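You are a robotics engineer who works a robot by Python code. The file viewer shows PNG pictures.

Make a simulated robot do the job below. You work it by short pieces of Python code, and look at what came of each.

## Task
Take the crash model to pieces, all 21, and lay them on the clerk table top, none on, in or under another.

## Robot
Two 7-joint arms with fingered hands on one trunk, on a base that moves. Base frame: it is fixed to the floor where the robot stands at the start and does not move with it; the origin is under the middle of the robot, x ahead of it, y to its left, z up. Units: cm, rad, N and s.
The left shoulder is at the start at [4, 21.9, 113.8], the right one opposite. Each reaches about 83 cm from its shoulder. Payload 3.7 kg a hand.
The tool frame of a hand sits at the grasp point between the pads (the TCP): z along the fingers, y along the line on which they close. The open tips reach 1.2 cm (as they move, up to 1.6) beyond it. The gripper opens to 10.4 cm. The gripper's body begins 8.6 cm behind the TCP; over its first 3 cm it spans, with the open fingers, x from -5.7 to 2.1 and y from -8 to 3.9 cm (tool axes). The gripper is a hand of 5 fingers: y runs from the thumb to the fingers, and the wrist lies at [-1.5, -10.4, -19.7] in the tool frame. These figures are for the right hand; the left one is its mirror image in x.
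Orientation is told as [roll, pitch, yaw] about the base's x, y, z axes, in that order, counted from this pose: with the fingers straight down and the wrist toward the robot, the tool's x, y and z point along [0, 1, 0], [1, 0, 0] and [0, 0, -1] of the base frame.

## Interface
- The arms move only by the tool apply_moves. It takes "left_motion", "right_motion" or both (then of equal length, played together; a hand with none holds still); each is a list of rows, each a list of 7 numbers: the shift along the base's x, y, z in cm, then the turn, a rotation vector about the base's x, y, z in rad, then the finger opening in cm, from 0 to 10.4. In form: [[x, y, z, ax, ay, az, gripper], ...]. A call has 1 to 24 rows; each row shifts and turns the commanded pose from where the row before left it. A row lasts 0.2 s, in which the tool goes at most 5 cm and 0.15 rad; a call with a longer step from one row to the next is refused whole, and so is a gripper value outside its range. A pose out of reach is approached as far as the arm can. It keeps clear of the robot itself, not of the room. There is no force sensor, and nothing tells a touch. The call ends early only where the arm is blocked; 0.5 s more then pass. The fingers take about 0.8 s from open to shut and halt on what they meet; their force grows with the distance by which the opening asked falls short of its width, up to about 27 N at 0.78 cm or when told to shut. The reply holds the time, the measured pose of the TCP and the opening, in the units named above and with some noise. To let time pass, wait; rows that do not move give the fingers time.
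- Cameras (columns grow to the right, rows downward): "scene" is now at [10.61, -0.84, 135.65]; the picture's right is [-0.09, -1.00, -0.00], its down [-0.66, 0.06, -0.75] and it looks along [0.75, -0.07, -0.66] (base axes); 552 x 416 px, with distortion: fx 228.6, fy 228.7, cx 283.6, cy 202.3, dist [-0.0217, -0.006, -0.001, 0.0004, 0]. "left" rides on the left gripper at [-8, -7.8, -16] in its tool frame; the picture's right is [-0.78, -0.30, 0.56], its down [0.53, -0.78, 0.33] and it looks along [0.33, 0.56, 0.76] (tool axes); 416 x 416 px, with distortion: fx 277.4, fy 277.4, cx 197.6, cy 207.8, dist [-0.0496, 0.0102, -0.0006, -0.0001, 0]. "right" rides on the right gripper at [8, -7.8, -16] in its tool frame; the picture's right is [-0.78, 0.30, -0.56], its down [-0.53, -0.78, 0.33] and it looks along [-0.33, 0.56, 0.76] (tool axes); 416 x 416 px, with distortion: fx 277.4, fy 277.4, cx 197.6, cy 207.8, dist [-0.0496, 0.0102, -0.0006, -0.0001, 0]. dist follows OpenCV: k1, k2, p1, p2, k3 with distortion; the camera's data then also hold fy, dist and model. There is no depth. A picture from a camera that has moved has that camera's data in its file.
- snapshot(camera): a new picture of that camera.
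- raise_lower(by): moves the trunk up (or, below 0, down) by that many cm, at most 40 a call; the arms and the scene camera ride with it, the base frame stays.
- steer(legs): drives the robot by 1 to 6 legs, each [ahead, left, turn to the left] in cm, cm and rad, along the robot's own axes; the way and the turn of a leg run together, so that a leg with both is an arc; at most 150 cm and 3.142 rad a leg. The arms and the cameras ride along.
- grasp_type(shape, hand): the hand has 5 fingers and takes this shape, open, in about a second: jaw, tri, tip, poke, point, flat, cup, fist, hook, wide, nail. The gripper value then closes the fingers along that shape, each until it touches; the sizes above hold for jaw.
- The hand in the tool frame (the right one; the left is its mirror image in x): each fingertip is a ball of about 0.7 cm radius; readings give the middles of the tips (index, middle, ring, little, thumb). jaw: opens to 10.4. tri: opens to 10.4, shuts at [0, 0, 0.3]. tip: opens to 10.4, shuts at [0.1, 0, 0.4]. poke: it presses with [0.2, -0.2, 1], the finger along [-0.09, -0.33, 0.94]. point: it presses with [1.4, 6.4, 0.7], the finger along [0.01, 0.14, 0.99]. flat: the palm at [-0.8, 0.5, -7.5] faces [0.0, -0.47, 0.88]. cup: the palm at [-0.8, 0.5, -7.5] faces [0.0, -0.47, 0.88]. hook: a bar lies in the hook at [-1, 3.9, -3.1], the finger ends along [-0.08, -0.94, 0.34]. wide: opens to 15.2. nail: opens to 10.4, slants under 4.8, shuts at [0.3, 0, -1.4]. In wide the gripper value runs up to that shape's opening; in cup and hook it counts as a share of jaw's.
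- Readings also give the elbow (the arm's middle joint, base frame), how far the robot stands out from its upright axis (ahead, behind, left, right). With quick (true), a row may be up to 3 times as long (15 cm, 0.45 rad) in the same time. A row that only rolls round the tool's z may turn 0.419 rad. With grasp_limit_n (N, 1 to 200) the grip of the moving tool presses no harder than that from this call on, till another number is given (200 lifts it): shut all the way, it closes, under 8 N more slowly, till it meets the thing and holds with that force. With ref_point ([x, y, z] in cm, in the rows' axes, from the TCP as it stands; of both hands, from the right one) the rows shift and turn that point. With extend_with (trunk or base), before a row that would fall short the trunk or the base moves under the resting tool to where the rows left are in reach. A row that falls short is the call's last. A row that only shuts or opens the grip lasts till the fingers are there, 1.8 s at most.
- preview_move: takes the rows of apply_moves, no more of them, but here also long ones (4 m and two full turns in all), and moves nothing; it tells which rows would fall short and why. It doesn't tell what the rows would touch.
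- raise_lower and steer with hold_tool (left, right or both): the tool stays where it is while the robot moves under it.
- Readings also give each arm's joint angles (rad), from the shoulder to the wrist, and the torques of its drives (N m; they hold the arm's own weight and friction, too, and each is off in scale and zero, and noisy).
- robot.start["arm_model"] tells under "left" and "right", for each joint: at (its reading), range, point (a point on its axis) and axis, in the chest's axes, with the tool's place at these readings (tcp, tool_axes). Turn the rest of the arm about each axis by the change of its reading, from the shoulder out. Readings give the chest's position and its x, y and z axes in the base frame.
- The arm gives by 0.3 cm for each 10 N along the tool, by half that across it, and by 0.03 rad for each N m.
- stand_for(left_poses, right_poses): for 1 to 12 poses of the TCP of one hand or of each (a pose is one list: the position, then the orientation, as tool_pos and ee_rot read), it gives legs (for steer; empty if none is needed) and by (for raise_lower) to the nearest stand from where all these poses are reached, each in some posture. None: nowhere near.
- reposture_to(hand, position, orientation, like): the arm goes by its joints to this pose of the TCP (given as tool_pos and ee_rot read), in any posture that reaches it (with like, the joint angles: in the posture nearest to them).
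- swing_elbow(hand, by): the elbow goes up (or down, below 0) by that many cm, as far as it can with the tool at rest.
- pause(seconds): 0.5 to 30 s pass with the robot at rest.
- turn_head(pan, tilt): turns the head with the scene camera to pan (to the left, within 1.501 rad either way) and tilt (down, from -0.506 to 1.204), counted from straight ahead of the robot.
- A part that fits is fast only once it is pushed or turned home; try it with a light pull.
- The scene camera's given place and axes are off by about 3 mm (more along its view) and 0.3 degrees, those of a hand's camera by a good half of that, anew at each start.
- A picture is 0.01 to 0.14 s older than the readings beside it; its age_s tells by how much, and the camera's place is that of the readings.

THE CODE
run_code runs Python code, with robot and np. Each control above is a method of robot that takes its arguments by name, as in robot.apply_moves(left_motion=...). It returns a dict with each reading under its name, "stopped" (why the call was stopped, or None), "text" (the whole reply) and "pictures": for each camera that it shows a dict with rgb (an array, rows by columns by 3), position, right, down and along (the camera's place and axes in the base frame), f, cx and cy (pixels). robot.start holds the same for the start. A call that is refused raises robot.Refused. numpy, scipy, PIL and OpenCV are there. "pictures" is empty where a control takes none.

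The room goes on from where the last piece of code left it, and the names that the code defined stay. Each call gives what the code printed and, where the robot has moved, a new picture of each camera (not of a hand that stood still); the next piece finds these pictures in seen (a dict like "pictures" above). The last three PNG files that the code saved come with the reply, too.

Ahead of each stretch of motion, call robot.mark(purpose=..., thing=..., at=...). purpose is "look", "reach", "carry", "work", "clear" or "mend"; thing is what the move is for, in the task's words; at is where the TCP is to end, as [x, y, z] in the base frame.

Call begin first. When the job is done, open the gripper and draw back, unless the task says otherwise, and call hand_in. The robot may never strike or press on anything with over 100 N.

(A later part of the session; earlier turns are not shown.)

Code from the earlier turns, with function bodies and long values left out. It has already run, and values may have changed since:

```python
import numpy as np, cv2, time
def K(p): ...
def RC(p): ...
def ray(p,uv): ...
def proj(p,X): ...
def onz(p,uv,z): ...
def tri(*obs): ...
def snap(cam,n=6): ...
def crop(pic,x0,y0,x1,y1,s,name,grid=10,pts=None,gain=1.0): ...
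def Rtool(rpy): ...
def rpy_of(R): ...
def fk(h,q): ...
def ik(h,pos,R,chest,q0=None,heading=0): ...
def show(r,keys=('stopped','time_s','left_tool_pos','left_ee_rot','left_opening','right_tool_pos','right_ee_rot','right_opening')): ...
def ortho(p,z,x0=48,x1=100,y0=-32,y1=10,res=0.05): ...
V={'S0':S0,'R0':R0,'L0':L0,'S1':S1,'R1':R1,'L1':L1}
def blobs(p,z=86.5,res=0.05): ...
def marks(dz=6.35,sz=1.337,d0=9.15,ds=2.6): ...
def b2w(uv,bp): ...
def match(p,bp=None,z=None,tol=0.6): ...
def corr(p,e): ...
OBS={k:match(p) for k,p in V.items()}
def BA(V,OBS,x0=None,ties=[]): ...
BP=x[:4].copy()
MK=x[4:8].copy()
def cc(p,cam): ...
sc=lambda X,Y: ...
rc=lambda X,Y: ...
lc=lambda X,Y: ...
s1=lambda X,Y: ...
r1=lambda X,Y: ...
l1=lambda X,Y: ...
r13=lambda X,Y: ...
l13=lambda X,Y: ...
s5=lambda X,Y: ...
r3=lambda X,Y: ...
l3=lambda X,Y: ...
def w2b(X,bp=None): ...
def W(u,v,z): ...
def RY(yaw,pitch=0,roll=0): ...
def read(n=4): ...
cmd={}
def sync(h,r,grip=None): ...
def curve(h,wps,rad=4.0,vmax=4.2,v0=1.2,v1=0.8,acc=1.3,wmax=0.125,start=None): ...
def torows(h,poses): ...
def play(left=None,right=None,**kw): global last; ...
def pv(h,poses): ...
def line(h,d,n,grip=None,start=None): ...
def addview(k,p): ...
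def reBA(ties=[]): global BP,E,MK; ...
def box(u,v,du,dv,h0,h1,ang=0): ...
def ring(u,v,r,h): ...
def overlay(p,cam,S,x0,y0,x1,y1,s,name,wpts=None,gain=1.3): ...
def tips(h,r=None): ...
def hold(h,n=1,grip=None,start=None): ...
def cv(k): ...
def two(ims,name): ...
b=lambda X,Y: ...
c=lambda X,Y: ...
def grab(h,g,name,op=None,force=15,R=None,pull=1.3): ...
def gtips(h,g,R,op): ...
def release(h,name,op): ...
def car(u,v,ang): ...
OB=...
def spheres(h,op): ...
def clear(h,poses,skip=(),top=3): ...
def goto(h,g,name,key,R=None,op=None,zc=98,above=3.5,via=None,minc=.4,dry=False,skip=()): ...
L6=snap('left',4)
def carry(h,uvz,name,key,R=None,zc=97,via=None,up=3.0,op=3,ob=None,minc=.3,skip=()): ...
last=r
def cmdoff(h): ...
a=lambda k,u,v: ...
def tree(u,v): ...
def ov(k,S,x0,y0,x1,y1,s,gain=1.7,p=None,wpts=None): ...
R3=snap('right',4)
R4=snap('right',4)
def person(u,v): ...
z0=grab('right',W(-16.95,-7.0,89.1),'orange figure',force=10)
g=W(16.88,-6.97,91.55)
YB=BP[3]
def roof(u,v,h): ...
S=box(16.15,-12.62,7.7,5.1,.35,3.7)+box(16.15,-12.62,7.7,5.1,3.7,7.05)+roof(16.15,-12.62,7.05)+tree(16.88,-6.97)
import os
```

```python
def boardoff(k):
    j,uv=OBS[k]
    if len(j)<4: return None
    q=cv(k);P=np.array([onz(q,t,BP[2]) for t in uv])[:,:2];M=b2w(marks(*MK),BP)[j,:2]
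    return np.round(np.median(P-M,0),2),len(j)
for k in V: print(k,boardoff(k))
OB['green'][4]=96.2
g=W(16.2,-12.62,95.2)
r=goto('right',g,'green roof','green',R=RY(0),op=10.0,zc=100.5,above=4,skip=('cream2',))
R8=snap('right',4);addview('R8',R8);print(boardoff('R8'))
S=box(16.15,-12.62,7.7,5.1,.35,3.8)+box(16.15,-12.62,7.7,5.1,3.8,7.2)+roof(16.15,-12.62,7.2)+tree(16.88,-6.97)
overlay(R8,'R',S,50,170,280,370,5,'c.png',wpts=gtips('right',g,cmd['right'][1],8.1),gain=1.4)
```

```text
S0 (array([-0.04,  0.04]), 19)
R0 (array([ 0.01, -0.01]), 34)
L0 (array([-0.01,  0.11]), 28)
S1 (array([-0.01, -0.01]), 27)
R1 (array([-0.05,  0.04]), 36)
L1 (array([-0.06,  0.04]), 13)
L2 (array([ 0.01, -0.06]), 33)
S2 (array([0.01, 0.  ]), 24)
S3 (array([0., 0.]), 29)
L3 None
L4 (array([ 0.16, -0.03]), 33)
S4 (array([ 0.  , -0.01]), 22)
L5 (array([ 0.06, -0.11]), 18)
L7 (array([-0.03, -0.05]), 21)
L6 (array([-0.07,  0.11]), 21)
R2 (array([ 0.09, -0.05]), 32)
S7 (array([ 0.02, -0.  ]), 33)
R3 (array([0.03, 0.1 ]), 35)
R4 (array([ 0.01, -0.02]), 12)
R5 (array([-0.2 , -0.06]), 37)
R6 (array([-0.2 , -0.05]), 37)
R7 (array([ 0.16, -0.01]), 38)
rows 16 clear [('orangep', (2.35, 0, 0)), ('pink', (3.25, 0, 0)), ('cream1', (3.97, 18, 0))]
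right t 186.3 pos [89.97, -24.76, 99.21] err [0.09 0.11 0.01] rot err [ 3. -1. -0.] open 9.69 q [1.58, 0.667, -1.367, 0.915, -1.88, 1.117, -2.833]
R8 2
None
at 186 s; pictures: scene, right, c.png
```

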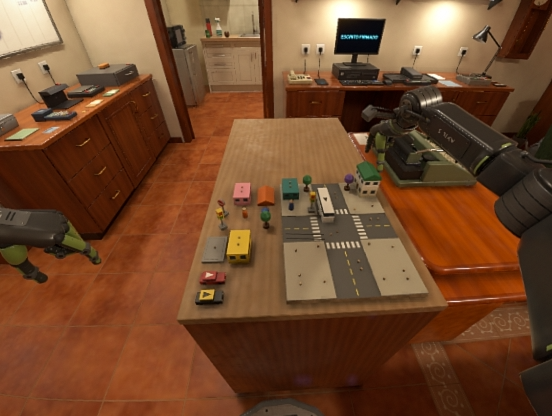

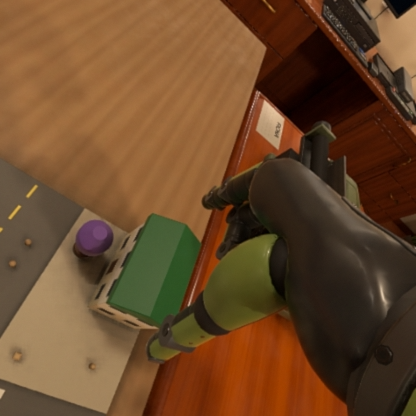

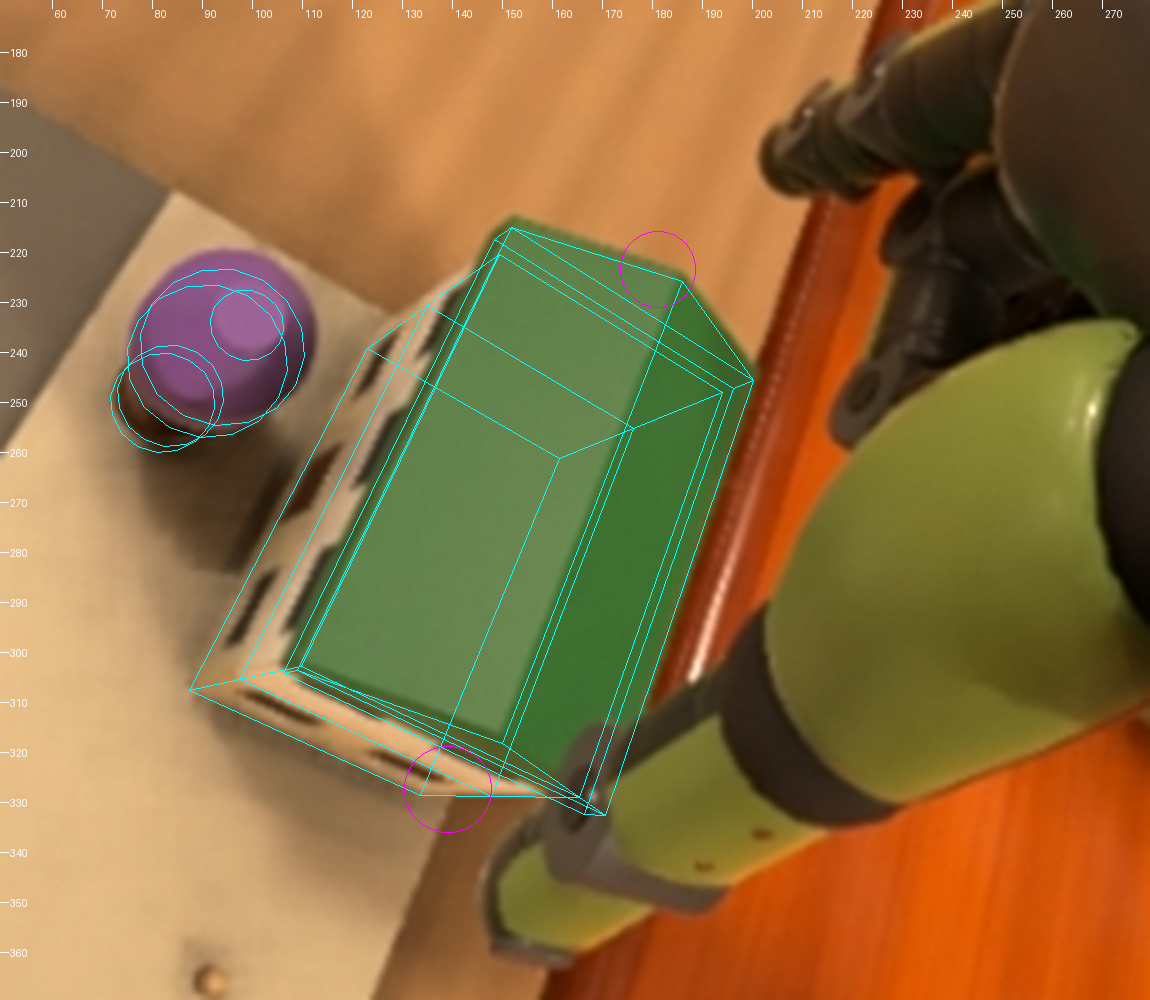

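```python
del V['R8'];del OBS['R8']
z0=grab('right',W(16.15,-12.58,95.3),'green roof',op=9.8,force=15)
```

```text
right t 187.8 pos [89.87, -24.75, 95.21] err [ 0.03  0.08 -0.09] rot err [ 1. -1. -0.] open 9.47 q [1.51, 0.682, -1.381, 0.946, -1.901, 1.047, -2.798]
right t 189.3 pos [90.06, -24.7, 95.21] err [ 0.22  0.13 -0.09] rot err [ 1. -3. -0.] open 8.7 q [1.51, 0.682, -1.381, 0.946, -1.902, 1.045, -2.798]
  tips [0.0, 4.58, 0.52] [0.0, -4.69, 0.42] [15.94, 1.4, 4.48, 1.43, -0.13, -0.18, -0.02]
right t 190.3 pos [89.77, -24.73, 96.44] err [-0.07  0.1  -0.16] rot err [ 1. -1. -0.] open 8.6 q [1.531, 0.682, -1.377, 0.944, -1.895, 1.07, -2.805]
  tips [0.04, 4.55, 0.52] [0.03, -4.68, 0.41] [17.98, 0.95, 5.5, 1.04, -0.24, -0.66, -0.01]
at 190 s; pictures: scene, right, a.png
```

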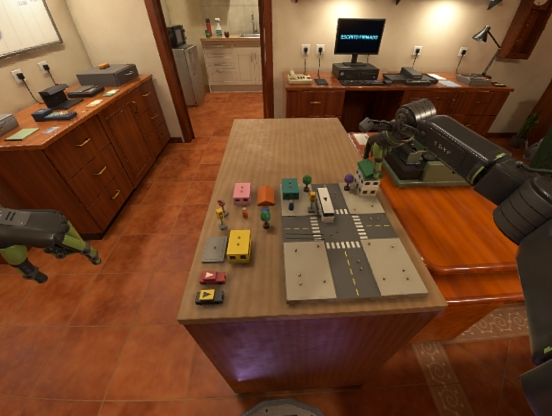

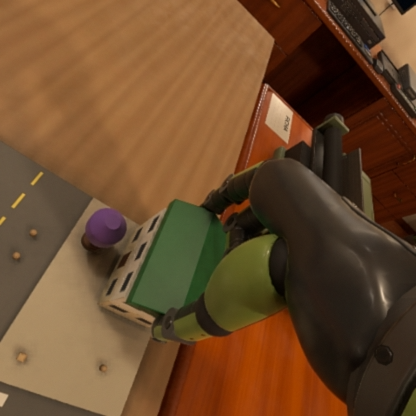

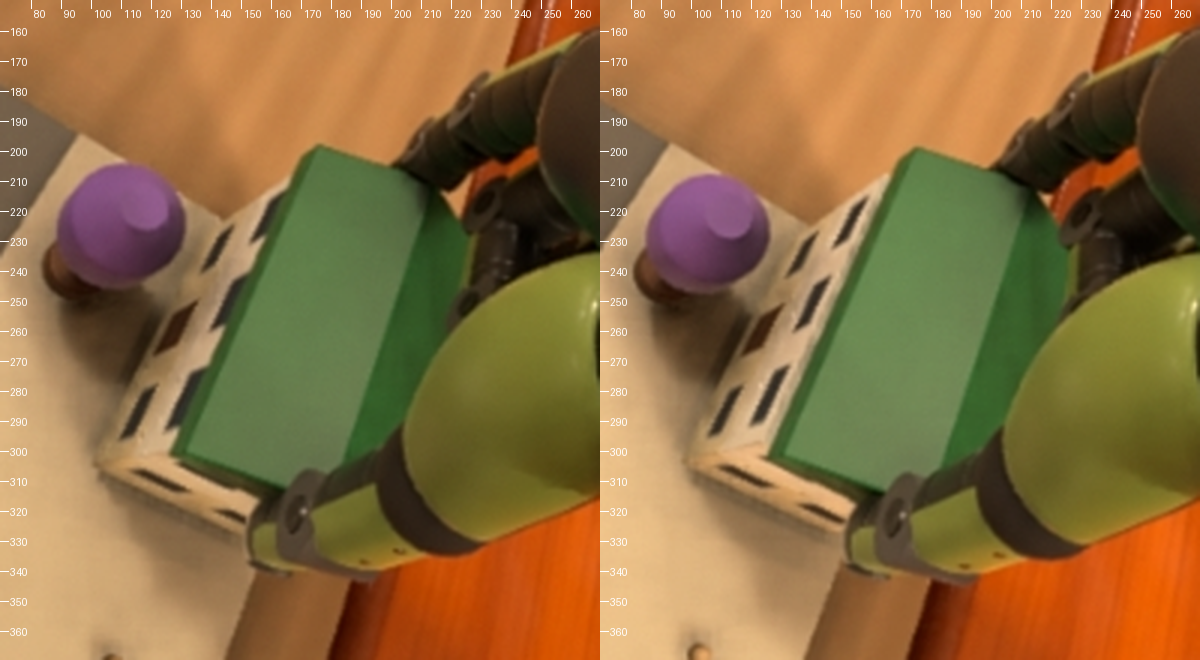

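```python
r=carry('right',(-5.8,20.3,86.62),'green roof','green',R=RY(0.0),zc=99,op=9.7,via=[W(-3,3,98)])
release('right','green roof',9.7)
g=W(16.2,-12.58,93.15)
OB['cream2'][4]=94.4
r=goto('right',g,'upper storey of the cream house','cream2',R=RY(0),op=9.7,zc=98,above=3.8,via=[W(-3,3,97)],skip=('cream1',))
R9=snap('right',4)
S=box(16.2,-12.62,7.7,5.1,.35,3.8)+box(16.2,-12.62,7.7,5.1,3.8,7.2)+tree(16.95,-6.97)
overlay(R9,'R',S,50,170,280,370,5,'c.png',wpts=gtips('right',g,cmd['right'][1],7.7),gain=1.4)
```

```text
rows 16 clear [('tree2', (0.95, 15, 4)), ('board', (2.96, 15, 39)), ('yellow', (3.32, 15, 17))]
right t 194.5 pos [69.44, 8.93, 86.57] err [-0.01 -0.11 -0.05] rot err [ 2.  2. -2.] open 8.58 q [1.388, 0.339, -1.609, 1.829, -2.41, 1.511, -1.559]
  torq [14.42, 0.84, 6.02, 1.37, -0.65, 0.0, -0.04]
right t 196.3 pos [69.44, 8.91, 86.55] err [-0.01 -0.13 -0.07] rot err [ 2.  4. -2.] open 9.59 q [1.388, 0.339, -1.609, 1.827, -2.409, 1.511, -1.559]
rows 16 clear [('tree2', (1.1, 0, 0)), ('green', (3.01, 0, 0)), ('purple', (3.62, 10, 0))]
right t 200.0 pos [89.83, -24.75, 96.78] err [-0.06  0.08 -0.17] rot err [ 4.  4. -2.] open 9.59 q [1.532, 0.674, -1.374, 0.929, -1.892, 1.077, -2.813]
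at 200 s; pictures: scene, right, b.png, c.png
```

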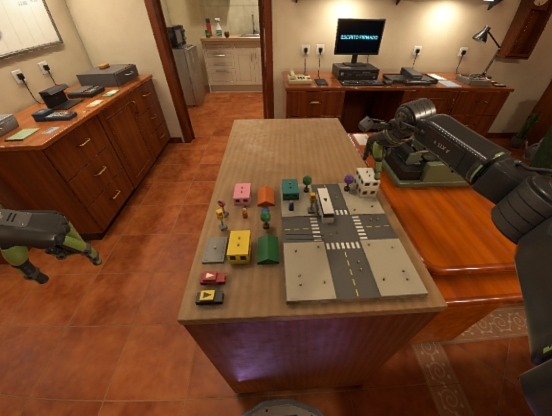

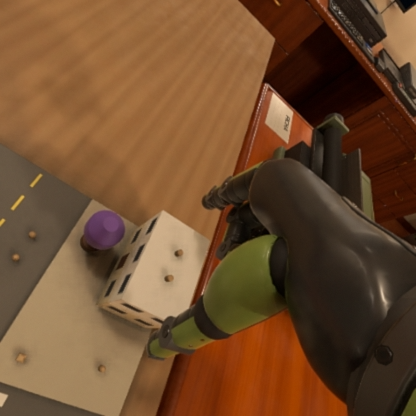

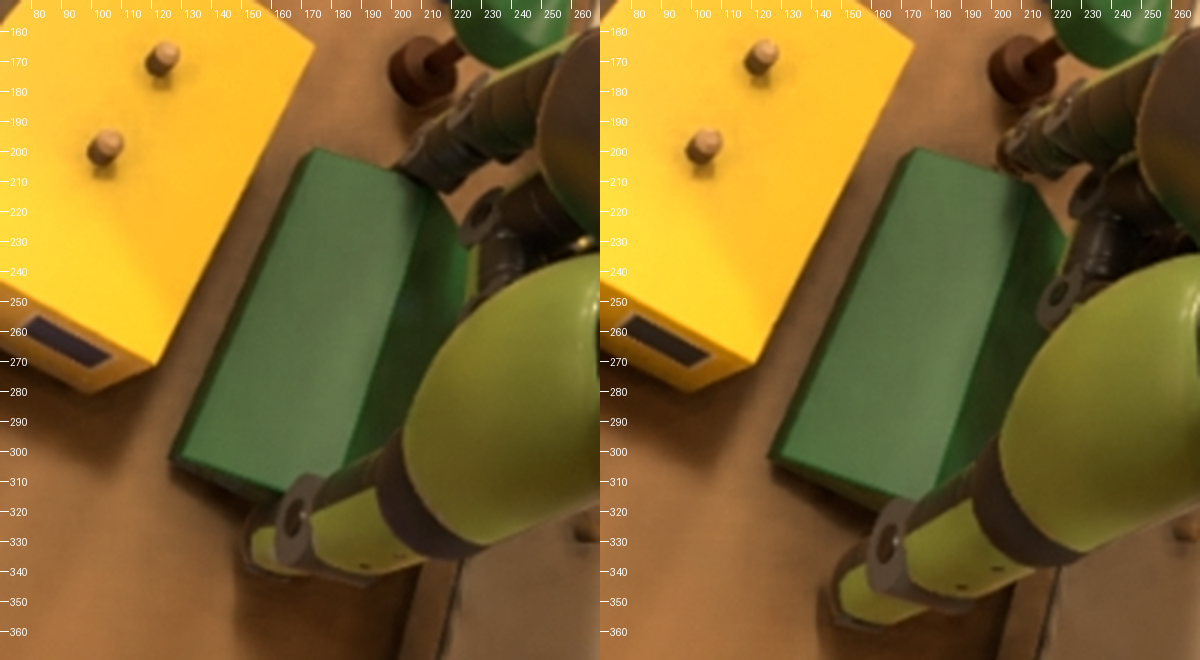

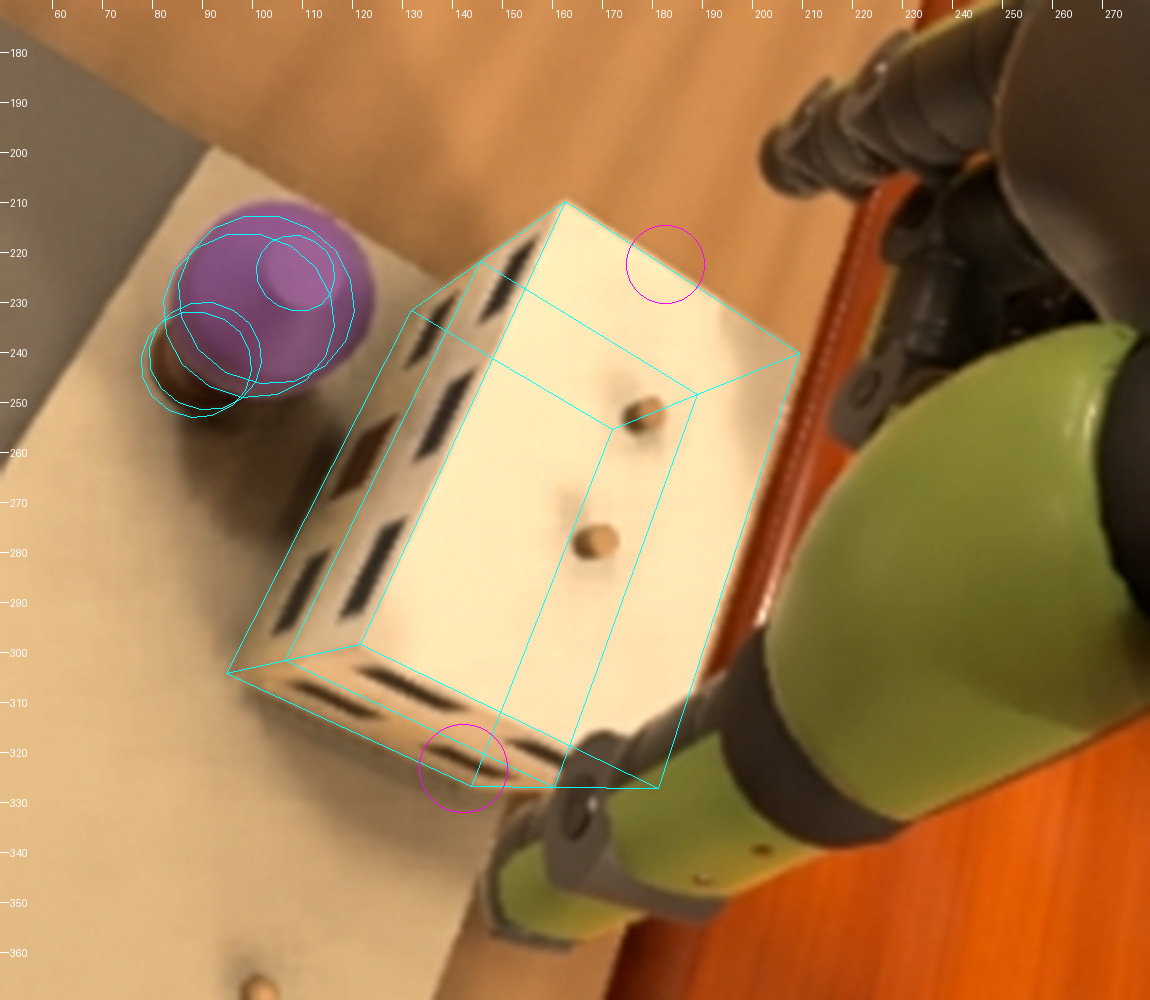

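```python
z0=grab('right',W(16.25,-12.6,93.35),'upper storey of the cream house',force=18)
```

```text
right t 201.0 pos [90.05, -24.87, 93.26] err [ 0.11 -0.01 -0.09] rot err [ 2.  4. -2.] open 9.59 q [1.475, 0.675, -1.384, 0.93, -1.908, 1.012, -2.798]
right t 202.7 pos [90.06, -24.94, 93.38] err [ 0.12 -0.08  0.03] rot err [ 2.  2. -4.] open 7.46 q [1.475, 0.675, -1.384, 0.929, -1.908, 1.011, -2.8]
  tips [-0.03, 4.57, 0.48] [-0.04, -4.14, 0.37] [17.36, 0.62, 5.41, 0.75, -0.21, -0.69, -0.07]
right t 203.8 pos [90.05, -25.02, 94.59] err [ 0.11 -0.16 -0.06] rot err [ 2.  4. -1.] open 7.3 q [1.496, 0.675, -1.379, 0.927, -1.901, 1.035, -2.808]
  tips [0.08, 4.47, 0.39] [-0.03, -4.08, 0.3] [18.25, 0.9, 5.38, 1.0, -0.28, -0.7, -0.03]
at 204 s; pictures: scene, right, a.png
```

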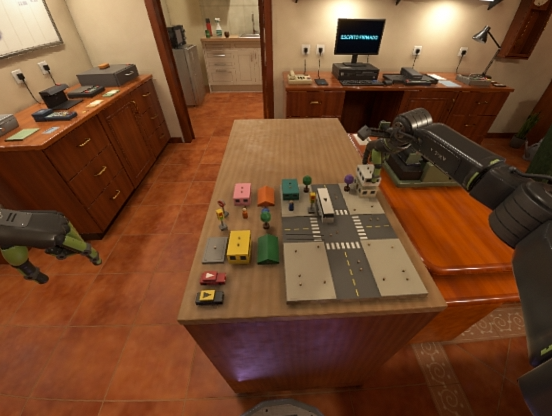

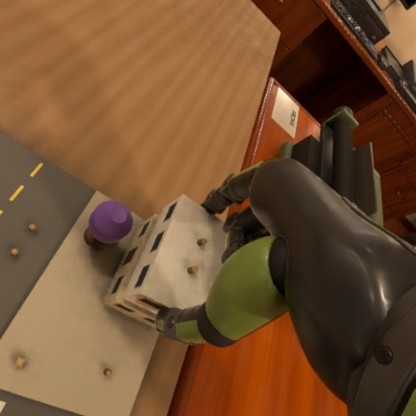

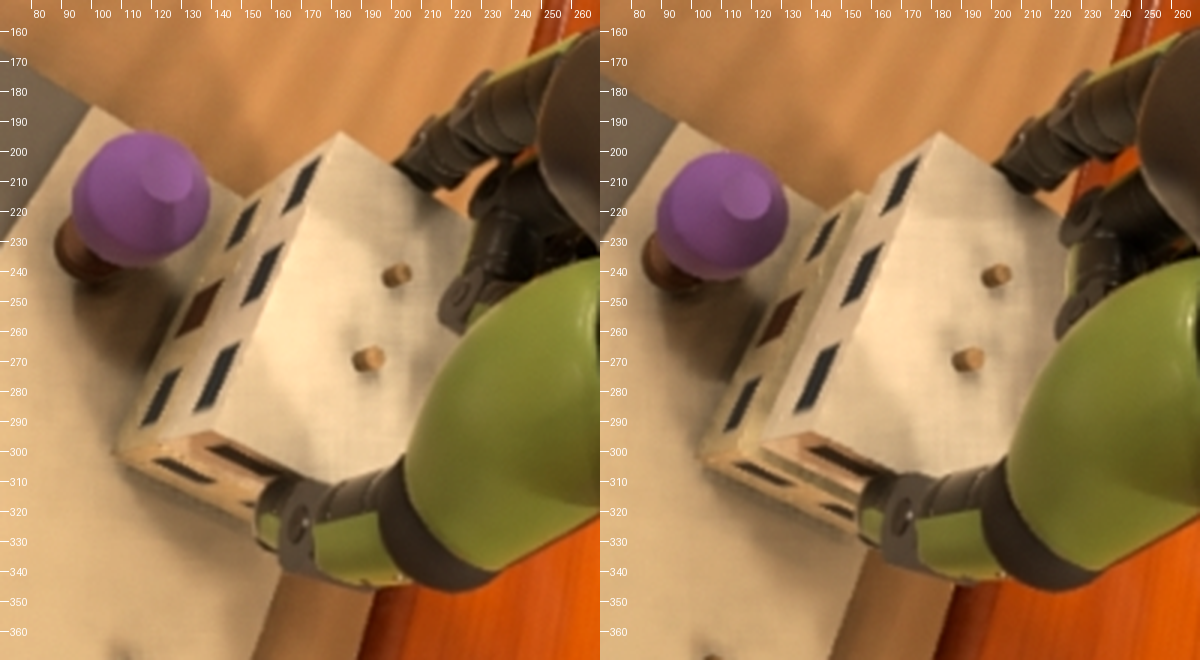

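```python
r=carry('right',(-16.9,26.5,88.13),'upper storey of the cream house','cream2',R=RY(0.0),zc=97.5,op=9.3,via=[W(0,-3,97)])
release('right','upper storey of the cream house',9.3)
OB['cream1'][4]=91.0;OB['cream2'][4]=89.1
g=W(17.0,-7.0,91.55)
r=goto('right',g,'purple tree','purple',R=RY(0),op=4.6,zc=96,above=3.8,via=[W(-2,-1,96.5)])
R10=snap('right',4)
S=box(16.2,-12.62,7.7,5.1,.35,3.8)+tree(17.0,-7.0)
overlay(R10,'R',S,80,190,280,370,5,'c.png',wpts=gtips('right',g,cmd['right'][1],2.85),gain=1.4)
```

```text
rows 18 clear [('yellow', (1.31, 17, 1)), ('green', (3.1, 17, 0)), ('purple', (3.3, 2, 0))]
right t 207.9 pos [58.58, 15.85, 88.06] err [-0.07  0.1  -0.07] rot err [ 2.  4. -1.] open 7.26 q [1.595, 0.068, -1.787, 2.005, -2.225, 1.642, -1.114]
  torq [12.58, 0.95, 5.76, 0.64, -0.83, 0.32, 0.02]
right t 209.2 pos [58.58, 15.84, 88.11] err [-0.07  0.09 -0.02] rot err [ 2.  4. -1.] open 9.55 q [1.595, 0.07, -1.785, 2.005, -2.224, 1.642, -1.114]
rows 17 clear [('cream1', (2.14, 19, 10)), ('cream2', (3.16, 0, 0)), ('yellow', (3.28, 0, 0))]
right t 213.1 pos [90.84, -19.15, 95.23] err [-0.11  0.15 -0.12] rot err [ 4.  4. -1.] open 3.89 q [1.611, 0.583, -1.604, 0.937, -1.815, 0.993, -2.66]
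at 213 s; pictures: scene, right, b.png, c.png
```

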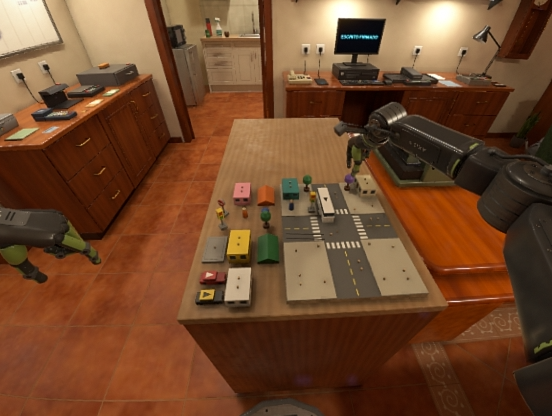

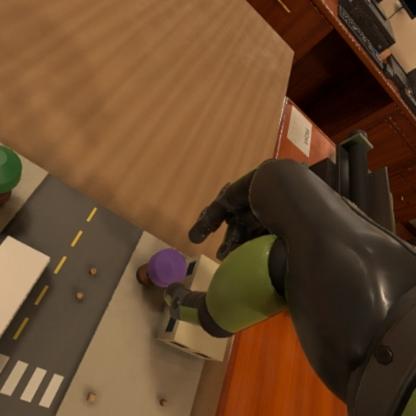

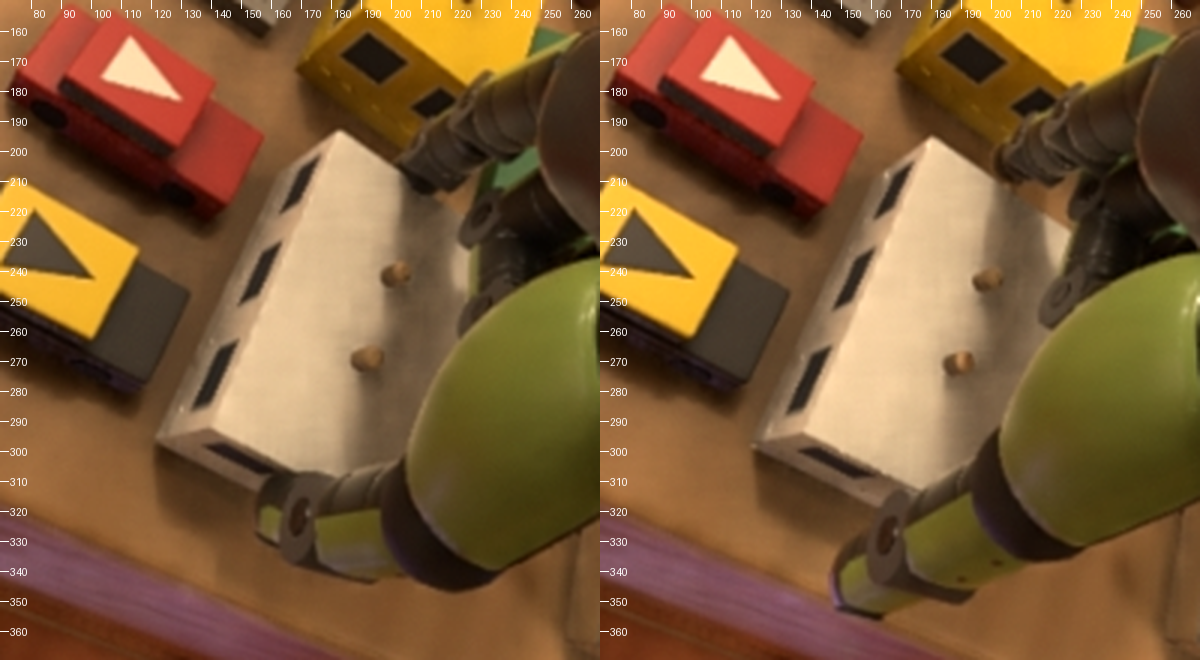

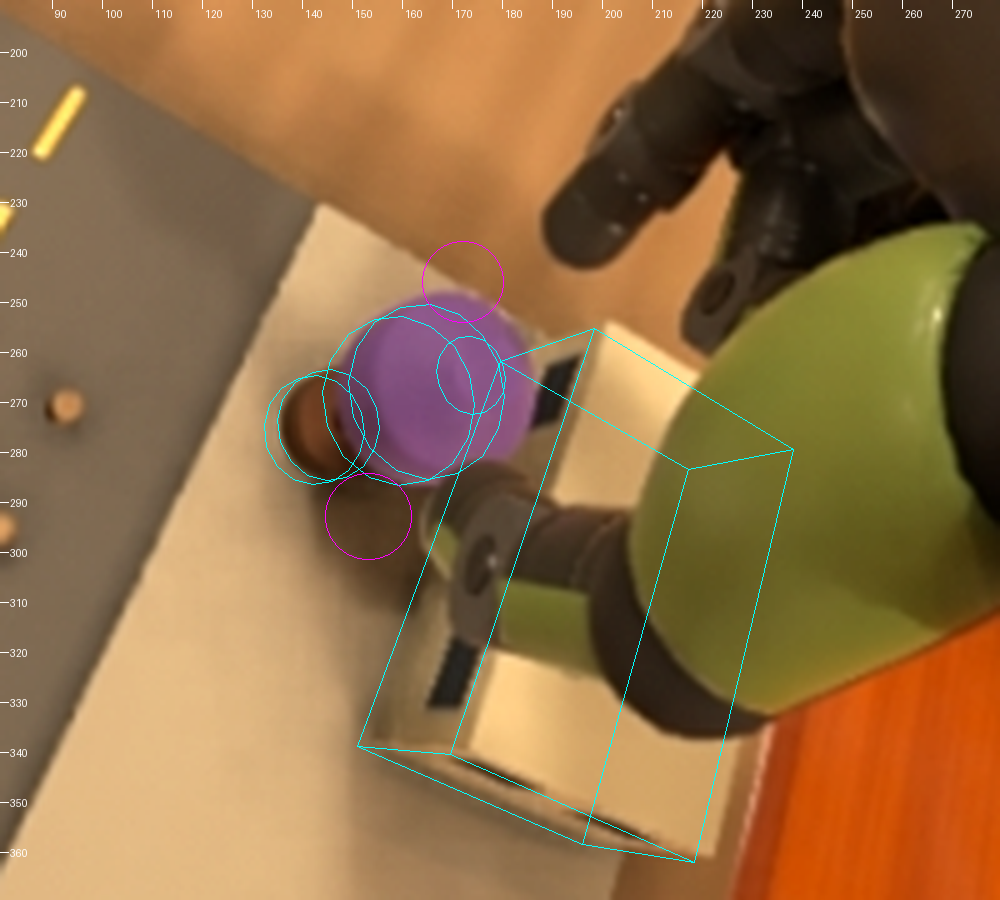

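```python
print(last['right_fingertips'])
z0=grab('right',W(17.0,-7.12,91.68),'purple tree',op=5.0,force=14)
```

```text
[[0.18, 2.25, 0.35], [-0.85, -0.34, -4.79], [-2.52, -0.7, -5.54], [-3.64, -0.8, -6.3], [-0.09, -2.63, 0.18]]
right t 214.2 pos [91.01, -19.53, 91.56] err [ 0.07 -0.11 -0.12] rot err [ 2.  4. -1.] open 4.91 q [1.55, 0.581, -1.616, 0.925, -1.836, 0.927, -2.648]
right t 216.3 pos [91.03, -19.52, 91.61] err [ 0.09 -0.1  -0.07] rot err [ 2.  2. -1.] open 2.43 q [1.552, 0.583, -1.616, 0.927, -1.838, 0.927, -2.648]
  tips [0.04, 1.94, 0.38] [-0.02, -1.99, 0.3] [17.94, 1.06, 4.96, 0.3, -0.27, -0.45, -0.06]
right t 217.4 pos [90.96, -19.42, 92.81] err [ 0.02 -0.   -0.17] rot err [ 2.  4. -1.] open 2.59 q [1.571, 0.585, -1.611, 0.934, -1.831, 0.949, -2.651]
  tips [0.14, 1.9, 0.44] [-0.04, -2.05, 0.22] [18.21, 1.09, 5.26, 0.05, -0.19, -0.65, -0.09]
at 217 s; pictures: scene, right, a.png
```

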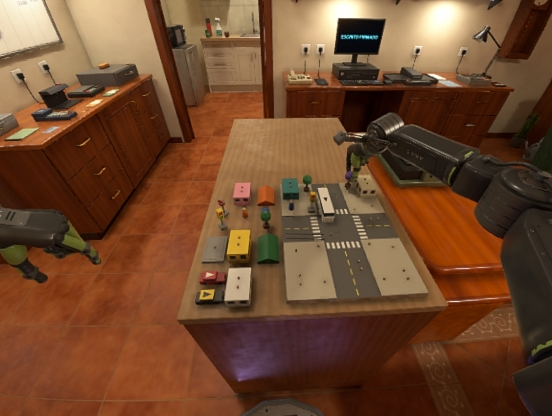

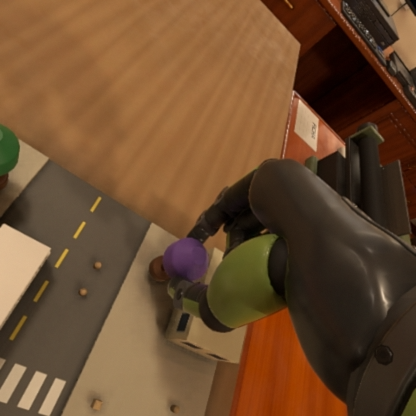

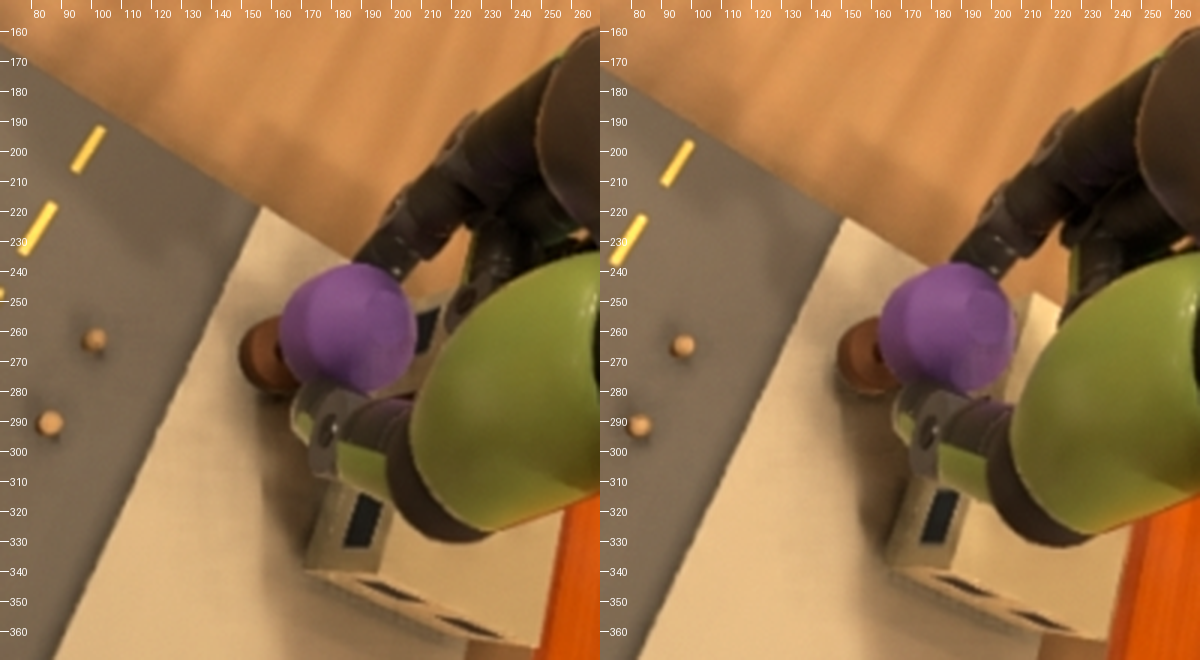

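```python
for yaw in (0.4,0.6,0.8,1.0):
    print(yaw,clear('right',[[W(2.8,26.9,z),RY(yaw),4.5] for z in (89.9,91,93)],skip=('purple',),top=4))
r=carry('right',(2.8,26.9,z0-1.70),'purple tree','purple',R=RY(0.75),zc=97.5,op=4.5,via=[W(-1,3,97.5)])
release('right','purple tree',4.5)
g=W(16.25,-12.6,89.95)
r=goto('right',g,'lower storey of the cream house','cream1',R=RY(0),op=9.7,zc=97,above=3.8,via=[W(-1,4,97)])
R11=snap('right',4)
S=box(16.2,-12.62,7.7,5.1,.35,3.8)
overlay(R11,'R',S,80,190,280,370,5,'c.png',wpts=gtips('right',g,cmd['right'][1],7.7),gain=1.4)
```

```text
0.4 [('orangep', (0.56, 0, 0)), ('yellow', (0.79, 0, 10)), ('tree2', (2.59, 0, 46)), ('green', (2.87, 0, 10))]
0.6 [('orangep', (0.91, 0, 0)), ('yellow', (1.08, 0, 10)), ('tree2', (2.35, 0, 13)), ('tl2', (2.49, 0, 3))]
0.8 [('orangep', (1.42, 0, 0)), ('yellow', (1.47, 0, 10)), ('tree2', (1.72, 0, 13)), ('tl2', (1.91, 0, 3))]
1.0 [('tree2', (1.18, 0, 13)), ('tl2', (1.45, 0, 3)), ('yellow', (1.98, 0, 10)), ('orangep', (1.99, 0, 0))]
rows 17 clear [('orangep', (1.29, 16, 0)), ('yellow', (1.37, 16, 10)), ('tree2', (1.88, 16, 13))]
right t 221.3 pos [78.44, 15.21, 89.8] err [ 0.09 -0.02 -0.11] rot err [-0.  8. -2.] open 2.62 q [1.539, 0.22, -1.649, 1.307, -1.868, 0.894, -2.642]
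  torq [17.13, 0.62, 6.34, 0.44, -0.29, -0.63, -0.01]
right t 222.8 pos [78.46, 15.2, 89.83] err [ 0.11 -0.03 -0.08] rot err [-0.  8. -2.] open 4.59 q [1.539, 0.22, -1.649, 1.307, -1.868, 0.894, -2.642]
rows 17 clear [('purple', (2.68, 0, 0)), ('tl1', (3.27, 7, 0)), ('tl2', (3.3, 0, 0))]
right t 226.6 pos [89.9, -24.99, 93.63] err [-0.04 -0.13 -0.12] rot err [ 6.  6. -3.] open 9.48 q [1.566, 0.686, -1.581, 0.93, -1.772, 0.946, -2.782]
at 227 s; pictures: scene, right, b.png, c.png
```

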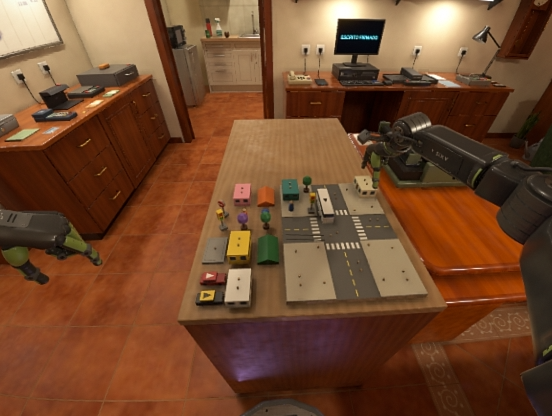

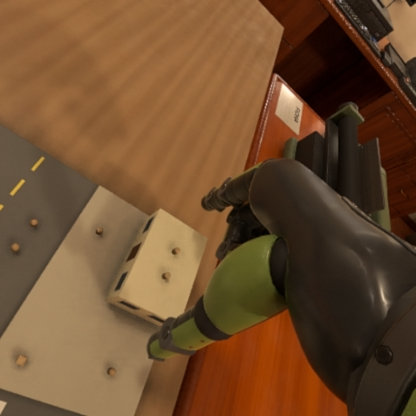

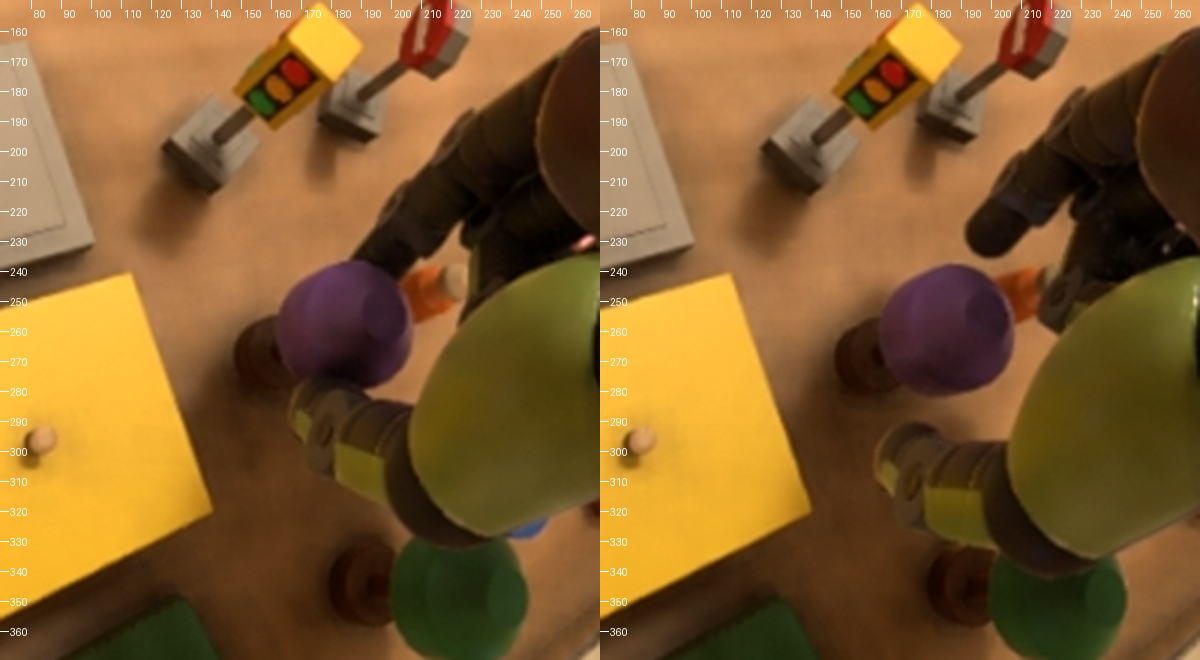

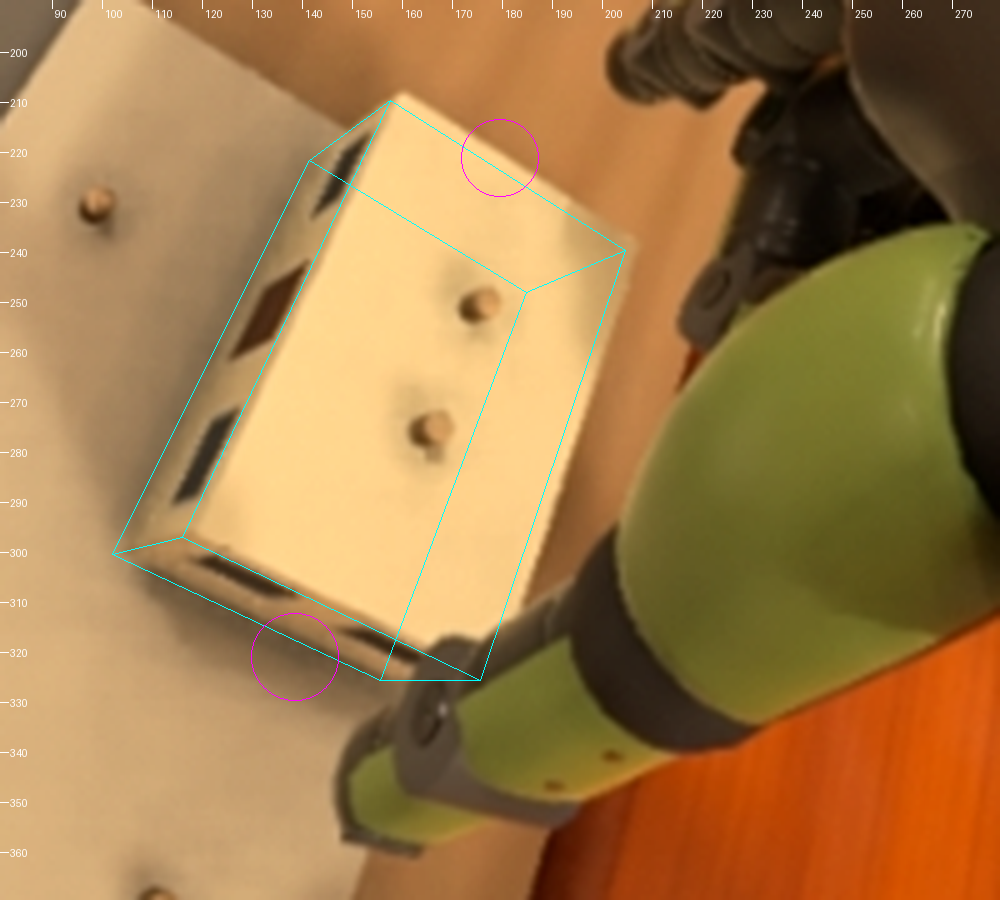

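```python
z0=grab('right',W(16.3,-12.65,90.05),'lower storey of the cream house',force=18)
```

```text
right t 228.2 pos [89.96, -25.01, 90.07] err [-0.02 -0.1   0.02] rot err [ 6. -1. -4.] open 9.48 q [1.501, 0.679, -1.592, 0.92, -1.796, 0.869, -2.763]
right t 229.9 pos [89.91, -24.94, 90.05] err [-0.07 -0.03  0.  ] rot err [ 6. -3. -4.] open 8.26 q [1.503, 0.679, -1.59, 0.918, -1.796, 0.869, -2.763]
  tips [-0.05, 4.66, 0.58] [0.01, -4.32, 0.23] [15.33, 1.25, 4.32, 0.84, 0.01, -0.16, -0.02]
right t 231.0 pos [90.06, -24.87, 91.16] err [ 0.08  0.04 -0.19] rot err [ 3.  1. -3.] open 8.26 q [1.522, 0.681, -1.587, 0.927, -1.792, 0.894, -2.765]
  tips [0.01, 4.43, 0.61] [-0.01, -4.48, 0.25] [17.82, 1.53, 5.66, -0.09, -0.15, -0.73, -0.07]
at 231 s; pictures: scene, right, a.png
```

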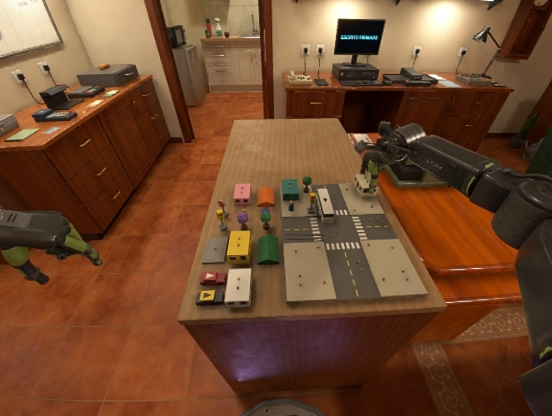

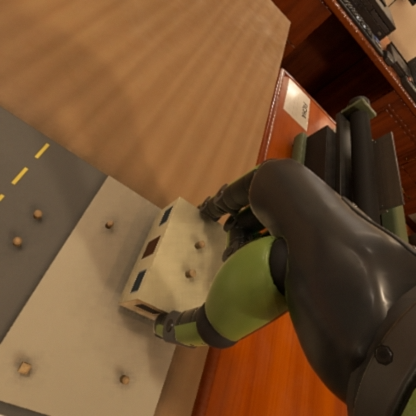

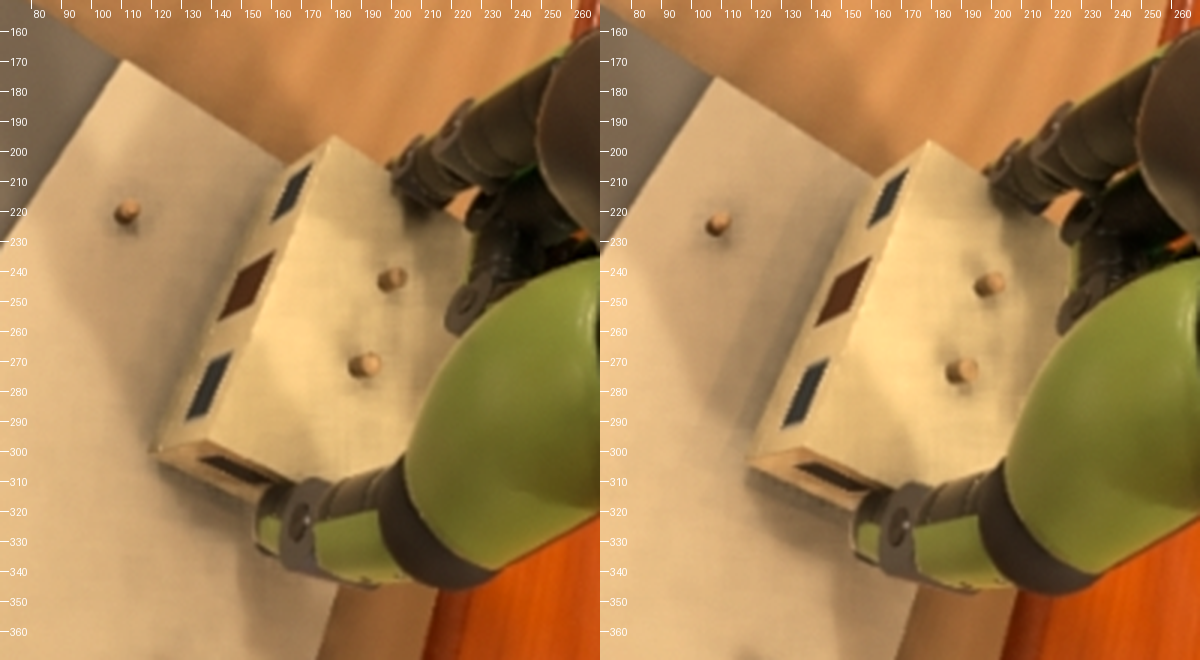

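```python
r=carry('right',(-16.8,19.8,z0-1.72),'lower storey of the cream house','cream1',R=RY(0.0),zc=95.5,op=9.4,via=[W(-2,-4,95.5)])
release('right','lower storey of the cream house',9.4)
show(last,('robot x, y, heading','chest position','stands out','left_elbow','right_elbow','left_tool_pos','left_joint angles'))
# plan of the stand at the table's left side
for ub,vb in ((4,69.5),(10,69.5)):
    c=W(ub,vb,113.7);hd=YB-np.pi/2;print('stand',c)
    for n,p,yaw in [('blue',W(7.95,12.72,89.1),-1.57),('tl1',W(6.72,6.75,93.2),-1.57),('tree1',W(16.9,7,91.5),-1.57),('teal',W(16.2,12.55,89.8),-1.57),('bus',W(7.9,2.5,89.8),-1.57),('bus up',W(7.9,2.5,97),-1.57),('P1',W(27,10,88),-1.57),('P2',W(35,12,88),-1.57),('P3',W(28,24,88),-1.57),('P4',W(36,24,91),-1.57),('P5',W(28,24,97),-1.57)]:
        q,e=ik('left',p,RY(yaw),c,q0=[1.45,.4,-1.45,1.5,1.1,-1.3,1],heading=hd);print(n,'%.2f'%e,q)
```

```text
rows 17 clear [('green', (0.86, 16, 0)), ('board', (3.41, 16, 0)), ('cream2', (3.44, 16, 12))]
right t 235.6 pos [58.44, 8.99, 88.24] err [ 0.   -0.07 -0.09] rot err [ 2.  2. -2.] open 7.83 q [1.581, 0.293, -1.791, 2.197, -2.286, 1.649, -1.147]
  torq [13.02, 1.16, 5.49, 0.83, -0.69, 0.34, -0.05]
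right t 236.9 pos [58.43, 9.0, 88.24] err [-0.01 -0.06 -0.09] rot err [ 2. -0. -2.] open 9.39 q [1.581, 0.293, -1.791, 2.199, -2.286, 1.649, -1.147]
robot x, y, heading [20.95, 9.41, -0.005]
chest position [20.75, 9.55, 113.49]
stands out [43.8, 36.1, 59.9, 35.8]
left_elbow [27.48, 62.86, 114.02]
right_elbow [55.67, -20.24, 113.71]
left_tool_pos [57.25, 44.33, 100.2]
left_joint angles [1.45, 1.559, -1.237, 1.916, 2.119, -1.326, -0.84]
stand [ 81.55  57.73 113.7 ]
blue 0.00 [ 1.42  0.38 -1.52  1.58  0.82 -1.34  1.27]
tl1 0.00 [ 1.51  0.25 -1.5   1.26  0.93 -1.28  1.08]
tree1 0.00 [ 1.46  0.52 -1.48  1.42  0.94 -1.2   0.99]
teal 0.00 [ 1.41  0.61 -1.49  1.68  0.86 -1.28  1.16]
bus 0.00 [ 1.46  0.17 -1.51  1.    0.95 -1.13  0.95]
bus up 0.00 [ 1.57  0.17 -1.46  1.01  1.03 -1.23  0.89]
P1 0.00 [ 1.37  0.81 -1.48  1.58  0.94 -1.08  0.91]
P2 0.00 [ 1.35  1.01 -1.46  1.62  1.02 -0.99  0.76]
P3 0.00 [ 1.31  1.13 -1.49  2.17  0.8  -1.21  1.18]
P4 0.00 [ 1.38  1.35 -1.47  2.12  1.   -1.08  0.91]
P5 0.00 [ 1.5   1.13 -1.37  2.19  1.06 -1.38  1.08]
stand [ 87.54  57.45 113.7 ]
blue 0.00 [ 1.43  0.21 -1.54  1.45  0.81 -1.36  1.31]
tl1 0.00 [ 1.52  0.07 -1.51  1.11  0.93 -1.28  1.11]
tree1 0.00 [ 1.47  0.37 -1.5   1.35  0.92 -1.24  1.07]
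teal 0.00 [ 1.42  0.44 -1.51  1.61  0.84 -1.33  1.23]
bus 0.00 [ 1.47 -0.01 -1.53  0.82  0.95 -1.12  0.96]
bus up 0.00 [ 1.58 -0.01 -1.48  0.83  1.02 -1.23  0.9 ]
P1 0.00 [ 1.38  0.67 -1.49  1.58  0.88 -1.16  1.03]
P2 0.00 [ 1.36  0.9  -1.47  1.67  0.94 -1.08  0.91]
P3 0.00 [ 1.31  0.94 -1.49  2.18  0.75 -1.35  1.31]
P4 0.00 [ 1.37  1.19 -1.46  2.18  0.91 -1.22  1.09]
P5 0.00 [ 1.51  0.94 -1.39  2.19  1.01 -1.49  1.24]
at 237 s; pictures: scene, right, b.png
```

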